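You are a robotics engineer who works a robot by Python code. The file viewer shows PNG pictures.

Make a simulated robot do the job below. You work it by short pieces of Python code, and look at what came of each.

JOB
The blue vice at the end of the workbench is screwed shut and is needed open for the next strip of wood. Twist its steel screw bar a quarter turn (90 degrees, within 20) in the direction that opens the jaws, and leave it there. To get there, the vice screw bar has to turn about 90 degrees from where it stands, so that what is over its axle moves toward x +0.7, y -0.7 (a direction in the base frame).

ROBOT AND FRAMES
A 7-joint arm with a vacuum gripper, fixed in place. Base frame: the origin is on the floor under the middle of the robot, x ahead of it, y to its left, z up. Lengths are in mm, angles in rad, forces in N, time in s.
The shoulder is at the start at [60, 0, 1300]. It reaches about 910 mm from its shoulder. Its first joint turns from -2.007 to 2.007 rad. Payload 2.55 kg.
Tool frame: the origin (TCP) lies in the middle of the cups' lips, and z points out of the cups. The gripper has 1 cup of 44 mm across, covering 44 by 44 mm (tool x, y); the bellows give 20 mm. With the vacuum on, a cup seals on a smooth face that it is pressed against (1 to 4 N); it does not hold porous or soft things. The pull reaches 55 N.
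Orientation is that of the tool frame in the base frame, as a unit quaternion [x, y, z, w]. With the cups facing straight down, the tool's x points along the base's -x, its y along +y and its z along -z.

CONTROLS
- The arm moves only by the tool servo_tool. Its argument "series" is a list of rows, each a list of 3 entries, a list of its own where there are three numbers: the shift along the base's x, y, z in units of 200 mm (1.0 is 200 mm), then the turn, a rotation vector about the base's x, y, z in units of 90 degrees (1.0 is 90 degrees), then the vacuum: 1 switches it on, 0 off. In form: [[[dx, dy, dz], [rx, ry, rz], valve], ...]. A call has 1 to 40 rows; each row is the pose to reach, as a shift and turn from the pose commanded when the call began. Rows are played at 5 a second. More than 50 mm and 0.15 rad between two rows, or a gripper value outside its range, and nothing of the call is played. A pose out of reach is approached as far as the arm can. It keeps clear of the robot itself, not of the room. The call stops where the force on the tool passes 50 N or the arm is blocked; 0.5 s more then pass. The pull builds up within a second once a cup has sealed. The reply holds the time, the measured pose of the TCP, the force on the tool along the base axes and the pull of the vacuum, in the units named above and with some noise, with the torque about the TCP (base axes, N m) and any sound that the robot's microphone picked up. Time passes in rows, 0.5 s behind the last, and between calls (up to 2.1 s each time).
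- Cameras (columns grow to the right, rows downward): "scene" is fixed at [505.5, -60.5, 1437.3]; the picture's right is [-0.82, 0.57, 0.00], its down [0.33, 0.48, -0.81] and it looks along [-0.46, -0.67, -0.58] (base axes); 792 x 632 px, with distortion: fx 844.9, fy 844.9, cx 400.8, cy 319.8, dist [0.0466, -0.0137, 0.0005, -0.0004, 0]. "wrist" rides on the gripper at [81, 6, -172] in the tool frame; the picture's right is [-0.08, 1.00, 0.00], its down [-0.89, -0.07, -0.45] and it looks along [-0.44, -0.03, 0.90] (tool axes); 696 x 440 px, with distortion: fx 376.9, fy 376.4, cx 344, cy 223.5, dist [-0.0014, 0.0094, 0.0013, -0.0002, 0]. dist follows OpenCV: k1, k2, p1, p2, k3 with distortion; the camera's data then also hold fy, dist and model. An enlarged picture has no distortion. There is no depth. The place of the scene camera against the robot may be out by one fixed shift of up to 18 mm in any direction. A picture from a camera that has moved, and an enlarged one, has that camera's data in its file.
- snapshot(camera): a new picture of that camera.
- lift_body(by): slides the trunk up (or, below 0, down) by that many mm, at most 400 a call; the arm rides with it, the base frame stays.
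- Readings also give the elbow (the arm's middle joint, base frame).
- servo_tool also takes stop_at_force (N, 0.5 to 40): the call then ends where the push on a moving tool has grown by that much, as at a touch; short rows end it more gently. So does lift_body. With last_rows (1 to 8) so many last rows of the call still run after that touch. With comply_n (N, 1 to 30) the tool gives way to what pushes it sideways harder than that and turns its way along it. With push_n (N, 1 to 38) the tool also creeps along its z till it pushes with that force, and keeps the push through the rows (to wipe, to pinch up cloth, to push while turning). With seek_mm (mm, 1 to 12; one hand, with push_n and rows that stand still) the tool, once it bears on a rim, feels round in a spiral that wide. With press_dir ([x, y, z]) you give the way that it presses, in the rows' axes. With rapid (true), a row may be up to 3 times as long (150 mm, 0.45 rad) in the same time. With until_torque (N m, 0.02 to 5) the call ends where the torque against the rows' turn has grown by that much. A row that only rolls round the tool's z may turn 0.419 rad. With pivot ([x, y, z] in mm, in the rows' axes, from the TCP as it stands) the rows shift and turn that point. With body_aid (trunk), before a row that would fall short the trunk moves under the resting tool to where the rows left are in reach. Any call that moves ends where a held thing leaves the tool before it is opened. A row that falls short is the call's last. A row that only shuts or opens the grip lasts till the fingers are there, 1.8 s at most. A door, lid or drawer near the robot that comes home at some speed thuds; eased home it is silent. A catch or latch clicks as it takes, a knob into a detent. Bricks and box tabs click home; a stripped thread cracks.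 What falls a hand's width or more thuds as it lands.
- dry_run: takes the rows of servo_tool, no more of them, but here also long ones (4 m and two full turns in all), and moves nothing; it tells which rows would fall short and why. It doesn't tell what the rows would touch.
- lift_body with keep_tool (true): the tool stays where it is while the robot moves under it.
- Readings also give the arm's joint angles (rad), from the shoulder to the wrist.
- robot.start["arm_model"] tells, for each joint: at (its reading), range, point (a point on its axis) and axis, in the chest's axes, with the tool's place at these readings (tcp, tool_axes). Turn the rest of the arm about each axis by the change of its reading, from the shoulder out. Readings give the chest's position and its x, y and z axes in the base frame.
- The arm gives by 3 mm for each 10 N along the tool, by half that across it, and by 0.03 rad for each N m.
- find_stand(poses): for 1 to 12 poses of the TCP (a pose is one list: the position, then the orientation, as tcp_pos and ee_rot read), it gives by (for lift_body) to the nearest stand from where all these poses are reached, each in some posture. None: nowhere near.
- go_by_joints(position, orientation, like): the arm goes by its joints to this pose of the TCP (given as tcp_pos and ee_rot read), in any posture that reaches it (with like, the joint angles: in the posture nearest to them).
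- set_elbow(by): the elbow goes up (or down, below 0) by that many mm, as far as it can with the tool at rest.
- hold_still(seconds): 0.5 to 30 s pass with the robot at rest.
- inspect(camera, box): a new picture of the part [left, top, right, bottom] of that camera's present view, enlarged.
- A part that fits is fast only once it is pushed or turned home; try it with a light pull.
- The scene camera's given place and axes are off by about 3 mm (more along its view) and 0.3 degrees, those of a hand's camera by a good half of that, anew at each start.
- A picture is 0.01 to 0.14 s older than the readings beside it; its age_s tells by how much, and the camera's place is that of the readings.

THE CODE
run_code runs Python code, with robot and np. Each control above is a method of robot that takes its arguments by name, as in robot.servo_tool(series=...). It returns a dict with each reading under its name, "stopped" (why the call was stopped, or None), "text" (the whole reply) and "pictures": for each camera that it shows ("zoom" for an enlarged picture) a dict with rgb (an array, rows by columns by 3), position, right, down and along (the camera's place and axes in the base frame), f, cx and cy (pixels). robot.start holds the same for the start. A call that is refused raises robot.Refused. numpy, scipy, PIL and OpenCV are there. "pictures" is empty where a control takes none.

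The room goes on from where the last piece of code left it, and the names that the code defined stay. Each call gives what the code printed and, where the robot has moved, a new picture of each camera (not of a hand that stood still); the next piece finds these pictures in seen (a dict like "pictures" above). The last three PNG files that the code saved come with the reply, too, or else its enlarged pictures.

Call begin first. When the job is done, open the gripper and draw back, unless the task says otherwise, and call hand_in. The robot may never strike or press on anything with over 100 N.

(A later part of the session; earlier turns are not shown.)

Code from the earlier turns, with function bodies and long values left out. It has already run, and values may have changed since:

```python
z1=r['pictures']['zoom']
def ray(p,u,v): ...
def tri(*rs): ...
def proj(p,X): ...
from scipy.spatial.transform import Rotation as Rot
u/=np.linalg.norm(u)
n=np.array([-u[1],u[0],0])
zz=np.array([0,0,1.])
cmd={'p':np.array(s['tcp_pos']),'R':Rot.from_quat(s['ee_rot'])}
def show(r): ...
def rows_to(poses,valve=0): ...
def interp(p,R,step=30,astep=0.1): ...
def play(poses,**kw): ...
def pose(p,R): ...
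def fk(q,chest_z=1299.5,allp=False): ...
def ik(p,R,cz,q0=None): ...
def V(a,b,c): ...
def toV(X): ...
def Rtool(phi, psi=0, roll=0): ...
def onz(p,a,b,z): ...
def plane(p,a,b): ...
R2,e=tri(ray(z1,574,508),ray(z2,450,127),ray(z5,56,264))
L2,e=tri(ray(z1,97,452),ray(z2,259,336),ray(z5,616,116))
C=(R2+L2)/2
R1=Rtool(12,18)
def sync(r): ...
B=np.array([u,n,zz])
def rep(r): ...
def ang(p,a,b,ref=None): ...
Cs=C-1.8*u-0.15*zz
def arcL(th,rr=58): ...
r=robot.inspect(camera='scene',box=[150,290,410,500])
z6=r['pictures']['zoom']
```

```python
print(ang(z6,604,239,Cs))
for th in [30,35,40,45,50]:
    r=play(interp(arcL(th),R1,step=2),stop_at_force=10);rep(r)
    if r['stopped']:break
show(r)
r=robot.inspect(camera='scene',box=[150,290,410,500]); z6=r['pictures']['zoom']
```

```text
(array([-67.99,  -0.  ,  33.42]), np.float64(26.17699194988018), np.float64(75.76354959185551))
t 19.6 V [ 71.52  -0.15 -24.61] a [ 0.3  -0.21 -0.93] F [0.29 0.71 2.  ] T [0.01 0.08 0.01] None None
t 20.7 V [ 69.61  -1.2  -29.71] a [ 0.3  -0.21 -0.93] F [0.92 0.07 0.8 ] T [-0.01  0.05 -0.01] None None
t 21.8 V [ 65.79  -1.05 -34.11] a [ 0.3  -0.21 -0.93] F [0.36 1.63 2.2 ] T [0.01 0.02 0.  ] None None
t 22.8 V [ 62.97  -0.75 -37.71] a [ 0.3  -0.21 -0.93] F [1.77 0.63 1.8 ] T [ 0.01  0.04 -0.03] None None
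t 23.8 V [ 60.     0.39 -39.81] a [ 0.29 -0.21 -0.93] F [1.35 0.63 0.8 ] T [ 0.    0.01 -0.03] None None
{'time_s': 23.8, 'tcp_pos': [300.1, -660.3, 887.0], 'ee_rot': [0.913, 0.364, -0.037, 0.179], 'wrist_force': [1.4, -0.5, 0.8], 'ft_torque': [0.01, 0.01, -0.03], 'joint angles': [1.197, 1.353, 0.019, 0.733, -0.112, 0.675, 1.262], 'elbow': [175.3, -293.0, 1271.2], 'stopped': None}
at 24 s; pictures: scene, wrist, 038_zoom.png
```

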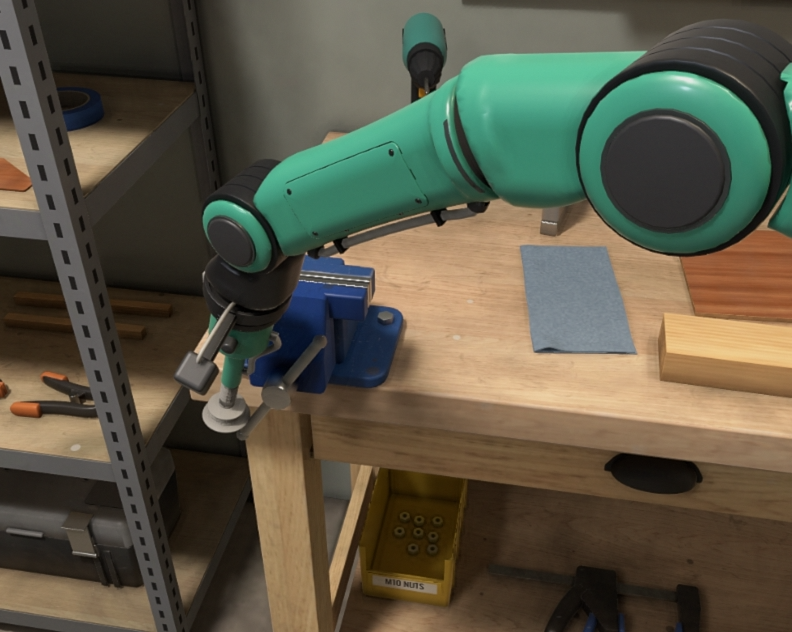

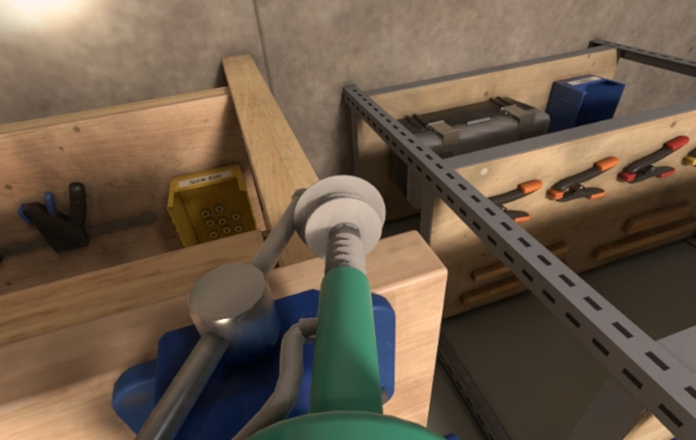

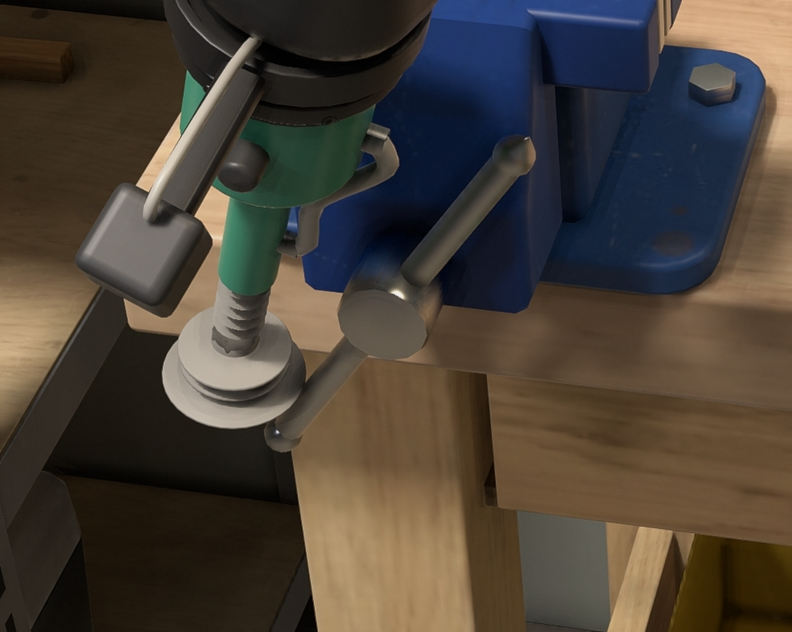

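```python
print(ang(z6,514,157,Cs),ang(z6,283,435,Cs))
R2t=Rtool(36,17)
p0=cmd['p']+u*6+zz*3
poses=interp(p0,R1,step=3)
r=play(poses,stop_at_force=8);rep(r)
poses=interp(p0,R2t,astep=0.05)
test=poses+[(arcL(t),R2t) for t in (60,70,80,90)]
d=robot.dry_run(series=rows_to(test));print(d['text'])
if 'every row' in d['text']:
    r=play(poses,stop_at_force=8);rep(r);show(r)
r=robot.inspect(camera='scene',box=[150,290,410,500]); z6=r['pictures']['zoom']
```

```text
(array([-42.09,  -0.  ,  60.54]), np.float64(55.18823564503404), np.float64(73.73232525164785)) (array([ 42.34,   0.  , -63.99]), np.float64(-123.49466351093834), np.float64(76.72967683684038))
t 25.0 V [ 65.87  -0.13 -38.91] a [ 0.3  -0.21 -0.93] F [ 0.71 -0.29  0.7 ] T [-0.02  0.04  0.01] None None
every row is in reach
t 27.3 V [ 67.71   0.43 -38.41] a [ 0.23 -0.59 -0.78] F [-0.5  -1.06 -0.2 ] T [-0.01 -0.01 -0.01] None None
{'time_s': 27.3, 'tcp_pos': [305.6, -665.7, 888.4], 'ee_rot': [0.887, 0.318, -0.229, 0.245], 'wrist_force': [-1.1, -0.4, -0.2], 'ft_torque': [-0.02, 0.0, -0.01], 'joint angles': [1.018, 1.424, 0.07, 0.679, -0.873, 0.742, 2.033], 'elbow': [223.5, -266.5, 1252.0], 'stopped': None}
at 27 s; pictures: scene, wrist, 043_zoom.png
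```

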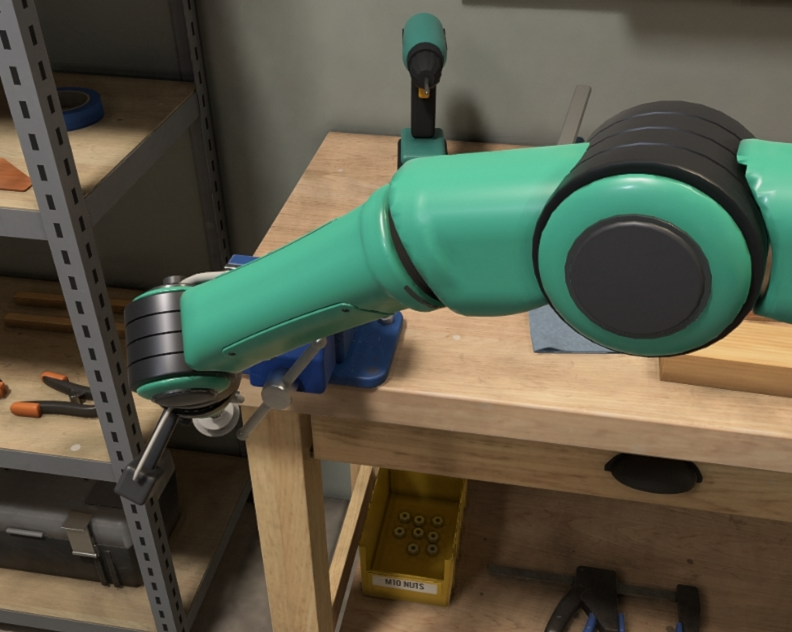

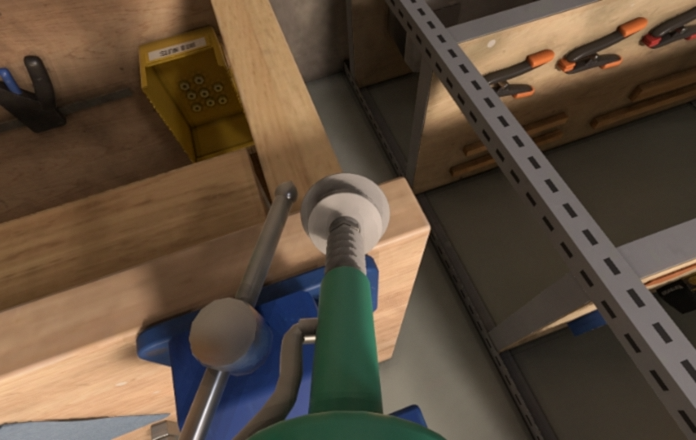

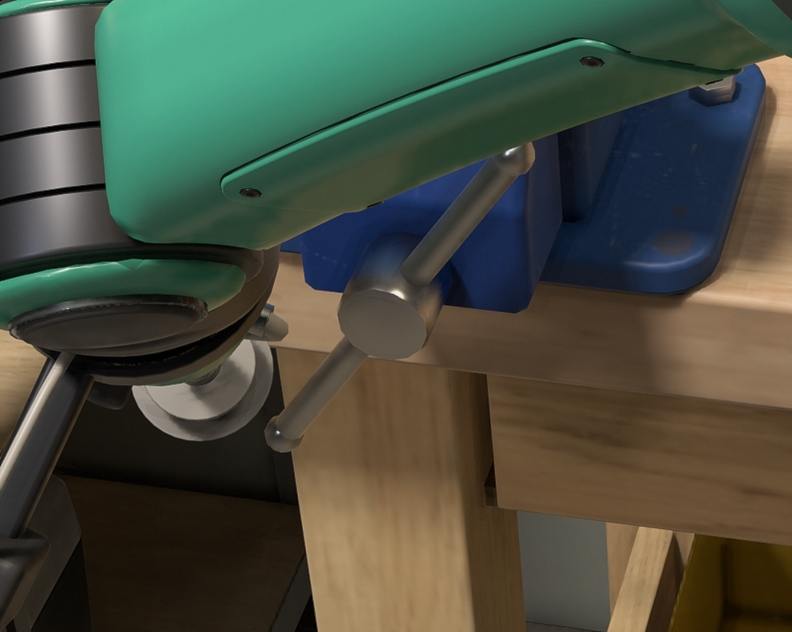

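```python
for th in [50,55,60,65,70]:
    r=play(interp(arcL(th),R2t,step=2),stop_at_force=8);rep(r)
    if r['stopped']:break
r=robot.inspect(camera='scene',box=[150,290,410,500]); z6=r['pictures']['zoom']
```

```text
t 28.6 V [ 61.2   -0.53 -42.11] a [ 0.23 -0.59 -0.78] F [ 0.21  0.64 -0.6 ] T [-0.01  0.02 -0.06] None None
t 29.6 V [ 58.3   -1.58 -45.21] a [ 0.23 -0.59 -0.78] F [1.49 0.49 0.5 ] T [-0.01  0.   -0.01] None None
t 30.9 V [ 54.48  -1.15 -48.21] a [ 0.23 -0.59 -0.78] F [1.34 0.07 2.2 ] T [-0.02  0.02 -0.05] None None
t 31.9 V [ 48.61  -0.06 -50.11] a [ 0.23 -0.59 -0.78] F [ 1.77 -0.5   1.3 ] T [ 0.04 -0.01 -0.02] None None
t 32.8 V [ 44.87   1.01 -53.71] a [ 0.23 -0.59 -0.78] F [1.2  0.35 1.2 ] T [-0.01  0.06  0.03] None None
at 33 s; pictures: scene, wrist, 050_zoom.png
```

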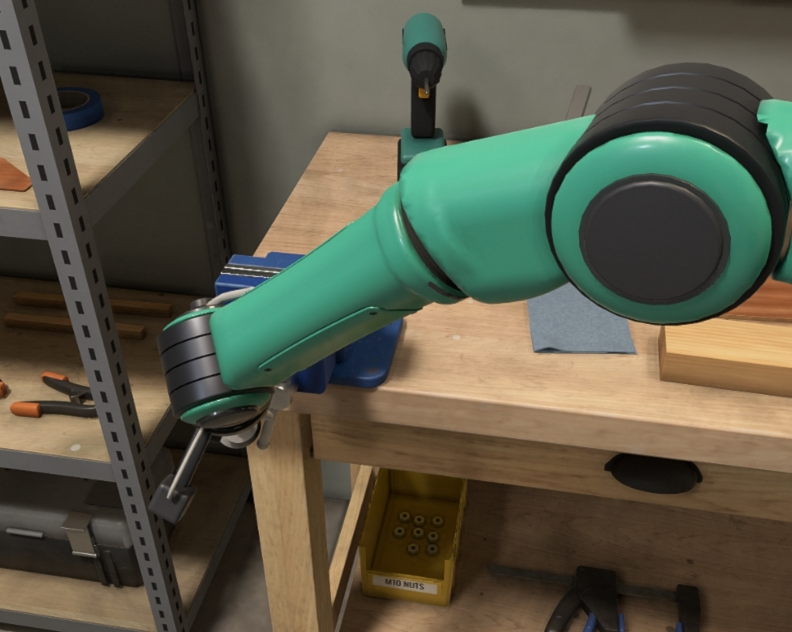

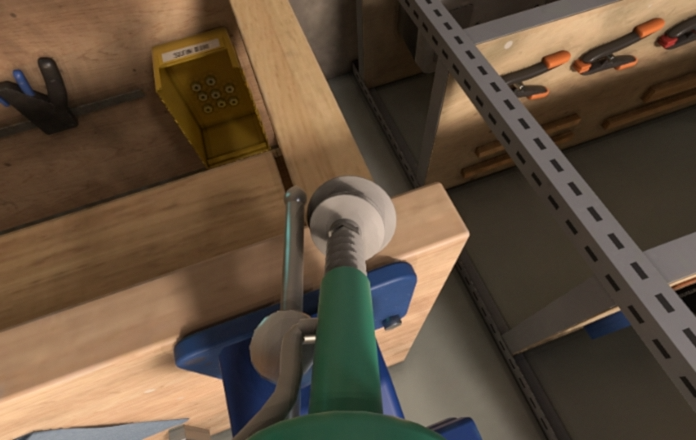

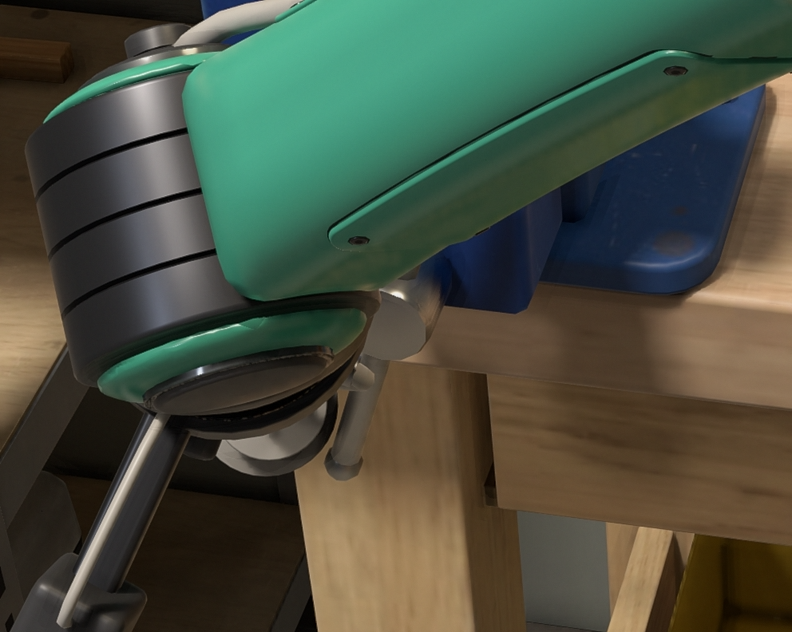

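```python
v,a,rr=ang(z6,343,463,Cs);print(v,a+180,rr)
v,a,rr=ang(seen['wrist'],295,197,C+1.5*u);print(v,a+180,rr)
X,e=tri(ray(z6,343,463),ray(seen['wrist'],295,197));print(toV(X),e)
r=robot.inspect(camera='wrist',box=[200,150,460,440]); z7=r['pictures']['zoom']
```

```text
[ 23.    -0.   -73.27] 72.57126847011196 76.79464481956826
[ 22.88   0.   -73.76] 72.76682396458627 77.23043506066105
[ 23.88  -5.67 -78.3 ] [0.8, 0.8]
at 33 s; pictures: 052_zoom.png
```

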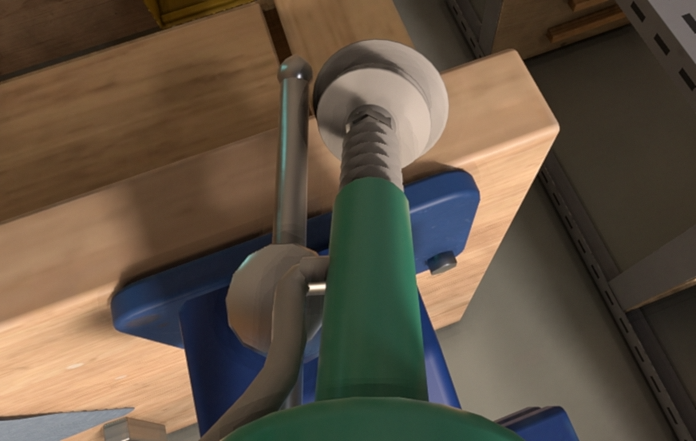

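```python
for th in [75,80,84,87.5]:
    r=play(interp(arcL(th),R2t,step=2),stop_at_force=6);rep(r)
    if r['stopped']:break
r=robot.inspect(camera='wrist',box=[200,150,460,440]); z7=r['pictures']['zoom']
for t in (80,85,90,95): print(t,proj(z7,V(1.5+77*np.cos(np.radians(t)),0,-77*np.sin(np.radians(t)))))
```

```text
t 33.9 V [ 39.07   1.6  -55.91] a [ 0.23 -0.59 -0.78] F [2.27 0.7  0.2 ] T [-0.   -0.01  0.01] None None
t 34.9 V [ 33.2   -1.14 -56.71] a [ 0.23 -0.59 -0.78] F [1.7  1.13 0.8 ] T [ 0.01 -0.   -0.01] None None
t 36.1 V [ 30.51  -0.85 -58.71] a [ 0.23 -0.59 -0.78] F [1.06 0.63 0.8 ] T [0.01 0.02 0.02] None None
t 36.9 V [ 28.32   0.93 -58.01] a [ 0.23 -0.59 -0.78] F [ 1.13 -0.29  0.6 ] T [0.01 0.02 0.01] None None
80 [319.99  78.06]
85 [301.06  82.19]
90 [282.39  87.73]
95 [264.04  94.68]
at 37 s; pictures: scene, wrist, 057_zoom.png
```

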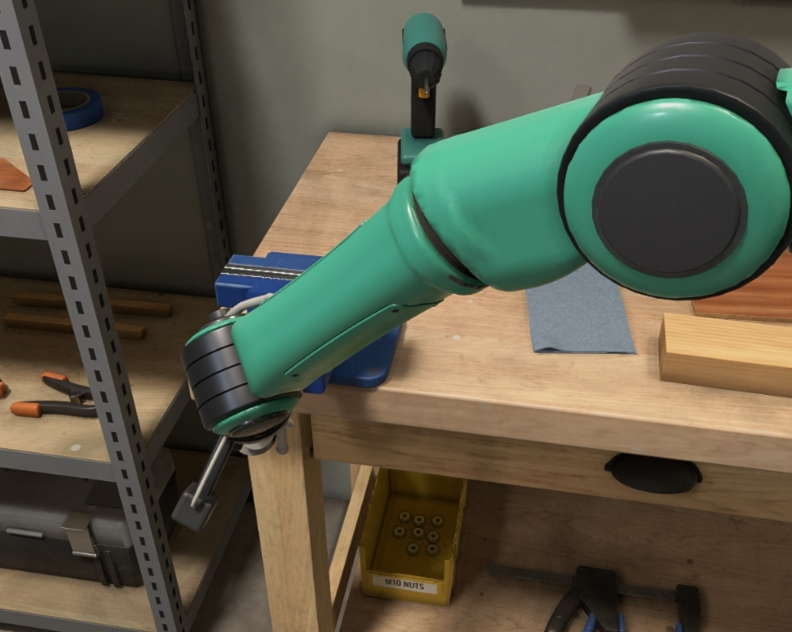

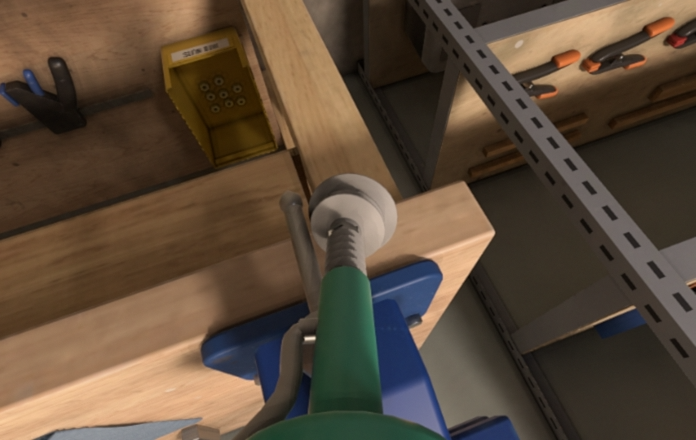

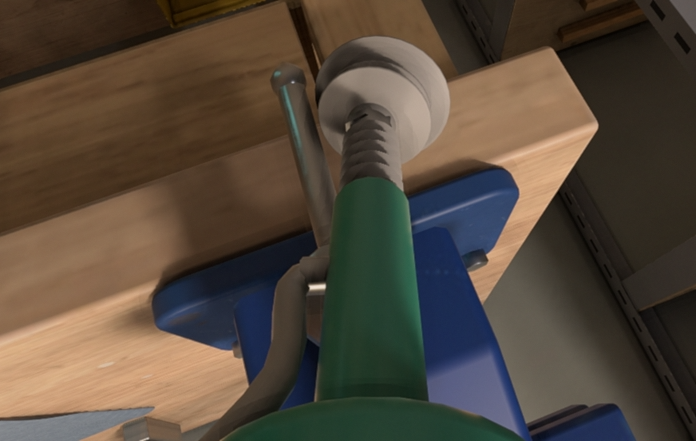

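```python
r=play(interp(cmd['p']+u*18,R2t,step=3),stop_at_force=6);rep(r)
if not r['stopped']:
    r=play(interp(V(48,60,-10),R2t,step=5),stop_at_force=6);rep(r)
if not r['stopped']:
    poses=interp(V(30,80,150),Rtool(20,20),step=15)
    d=robot.dry_run(series=rows_to(poses));print(d['text'])
    if 'every row' in d['text']:
        r=play(poses);rep(r)
r=robot.hold_still(seconds=3);rep(r)
r=robot.inspect(camera='scene',box=[150,270,410,480]); z6=r['pictures']['zoom']
```

```text
t 38.7 V [ 45.22  -0.33 -57.61] a [ 0.23 -0.59 -0.78] F [-0.   -0.42 -0.2 ] T [-0.03 -0.07  0.01] None None
t 42.4 V [ 46.01  61.04 -12.91] a [ 0.23 -0.59 -0.78] F [-0.71 -0.42  0.7 ] T [-0.04 -0.04  0.  ] None None
every row is in reach
t 45.0 V [ 29.4   82.74 146.09] a [ 0.32 -0.34 -0.89] F [ 0.43  0.28 -0.2 ] T [-0.01  0.    0.  ] None None
t 48.0 V [ 29.75  82.52 145.79] a [ 0.32 -0.34 -0.89] F [0.36 0.49 0.2 ] T [0.03 0.01 0.  ] None None
at 48 s; pictures: scene, wrist, 064_zoom.png
```

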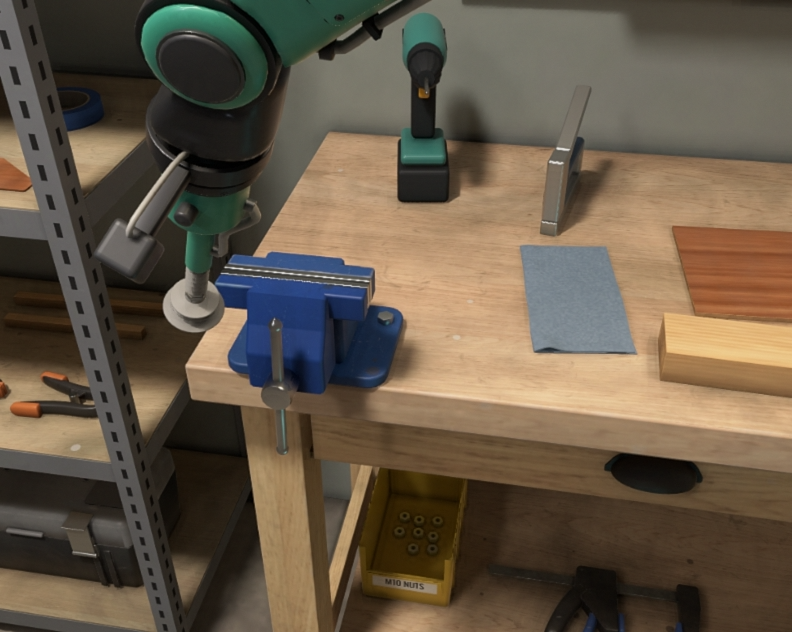

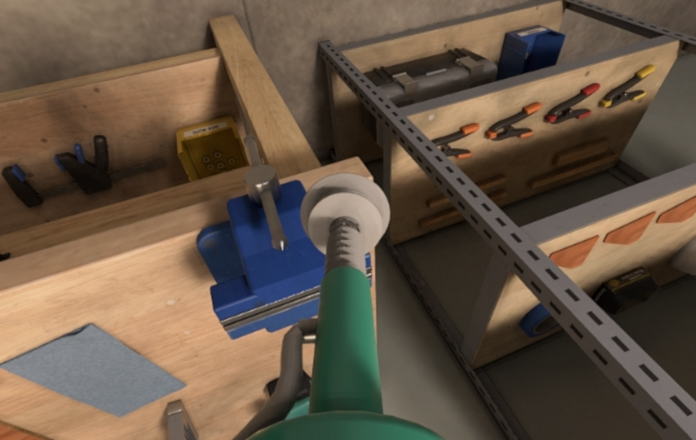

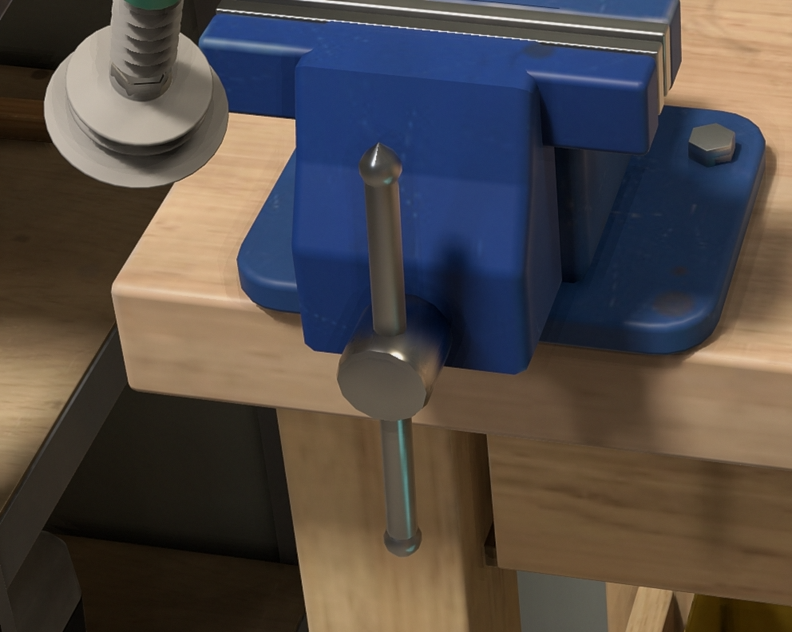

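```python
a=ang(z6,380,167,Cs)[0];b=ang(z6,402,540,Cs)[0];d=a-b
print(a,b,'angle',np.degrees(np.arctan2(d[2],-d[0])))
r=robot.inspect(camera='scene',box=[170,230,430,440])
```

```text
[-2.74  0.   73.75] [  3.44   0.   -77.57] angle 87.661799009355
at 48 s; pictures: 066_zoom.png
```

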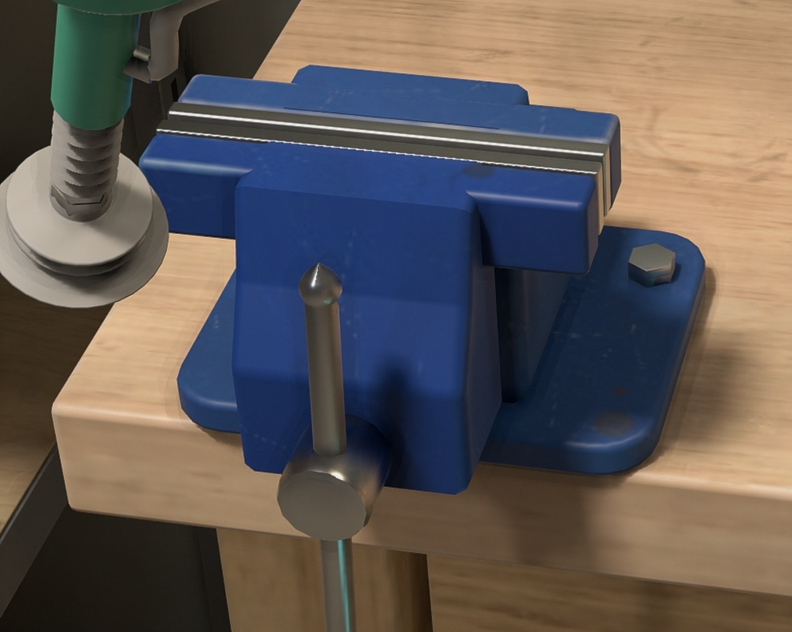

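Request:
hand_in()

```text
Handed in.
```

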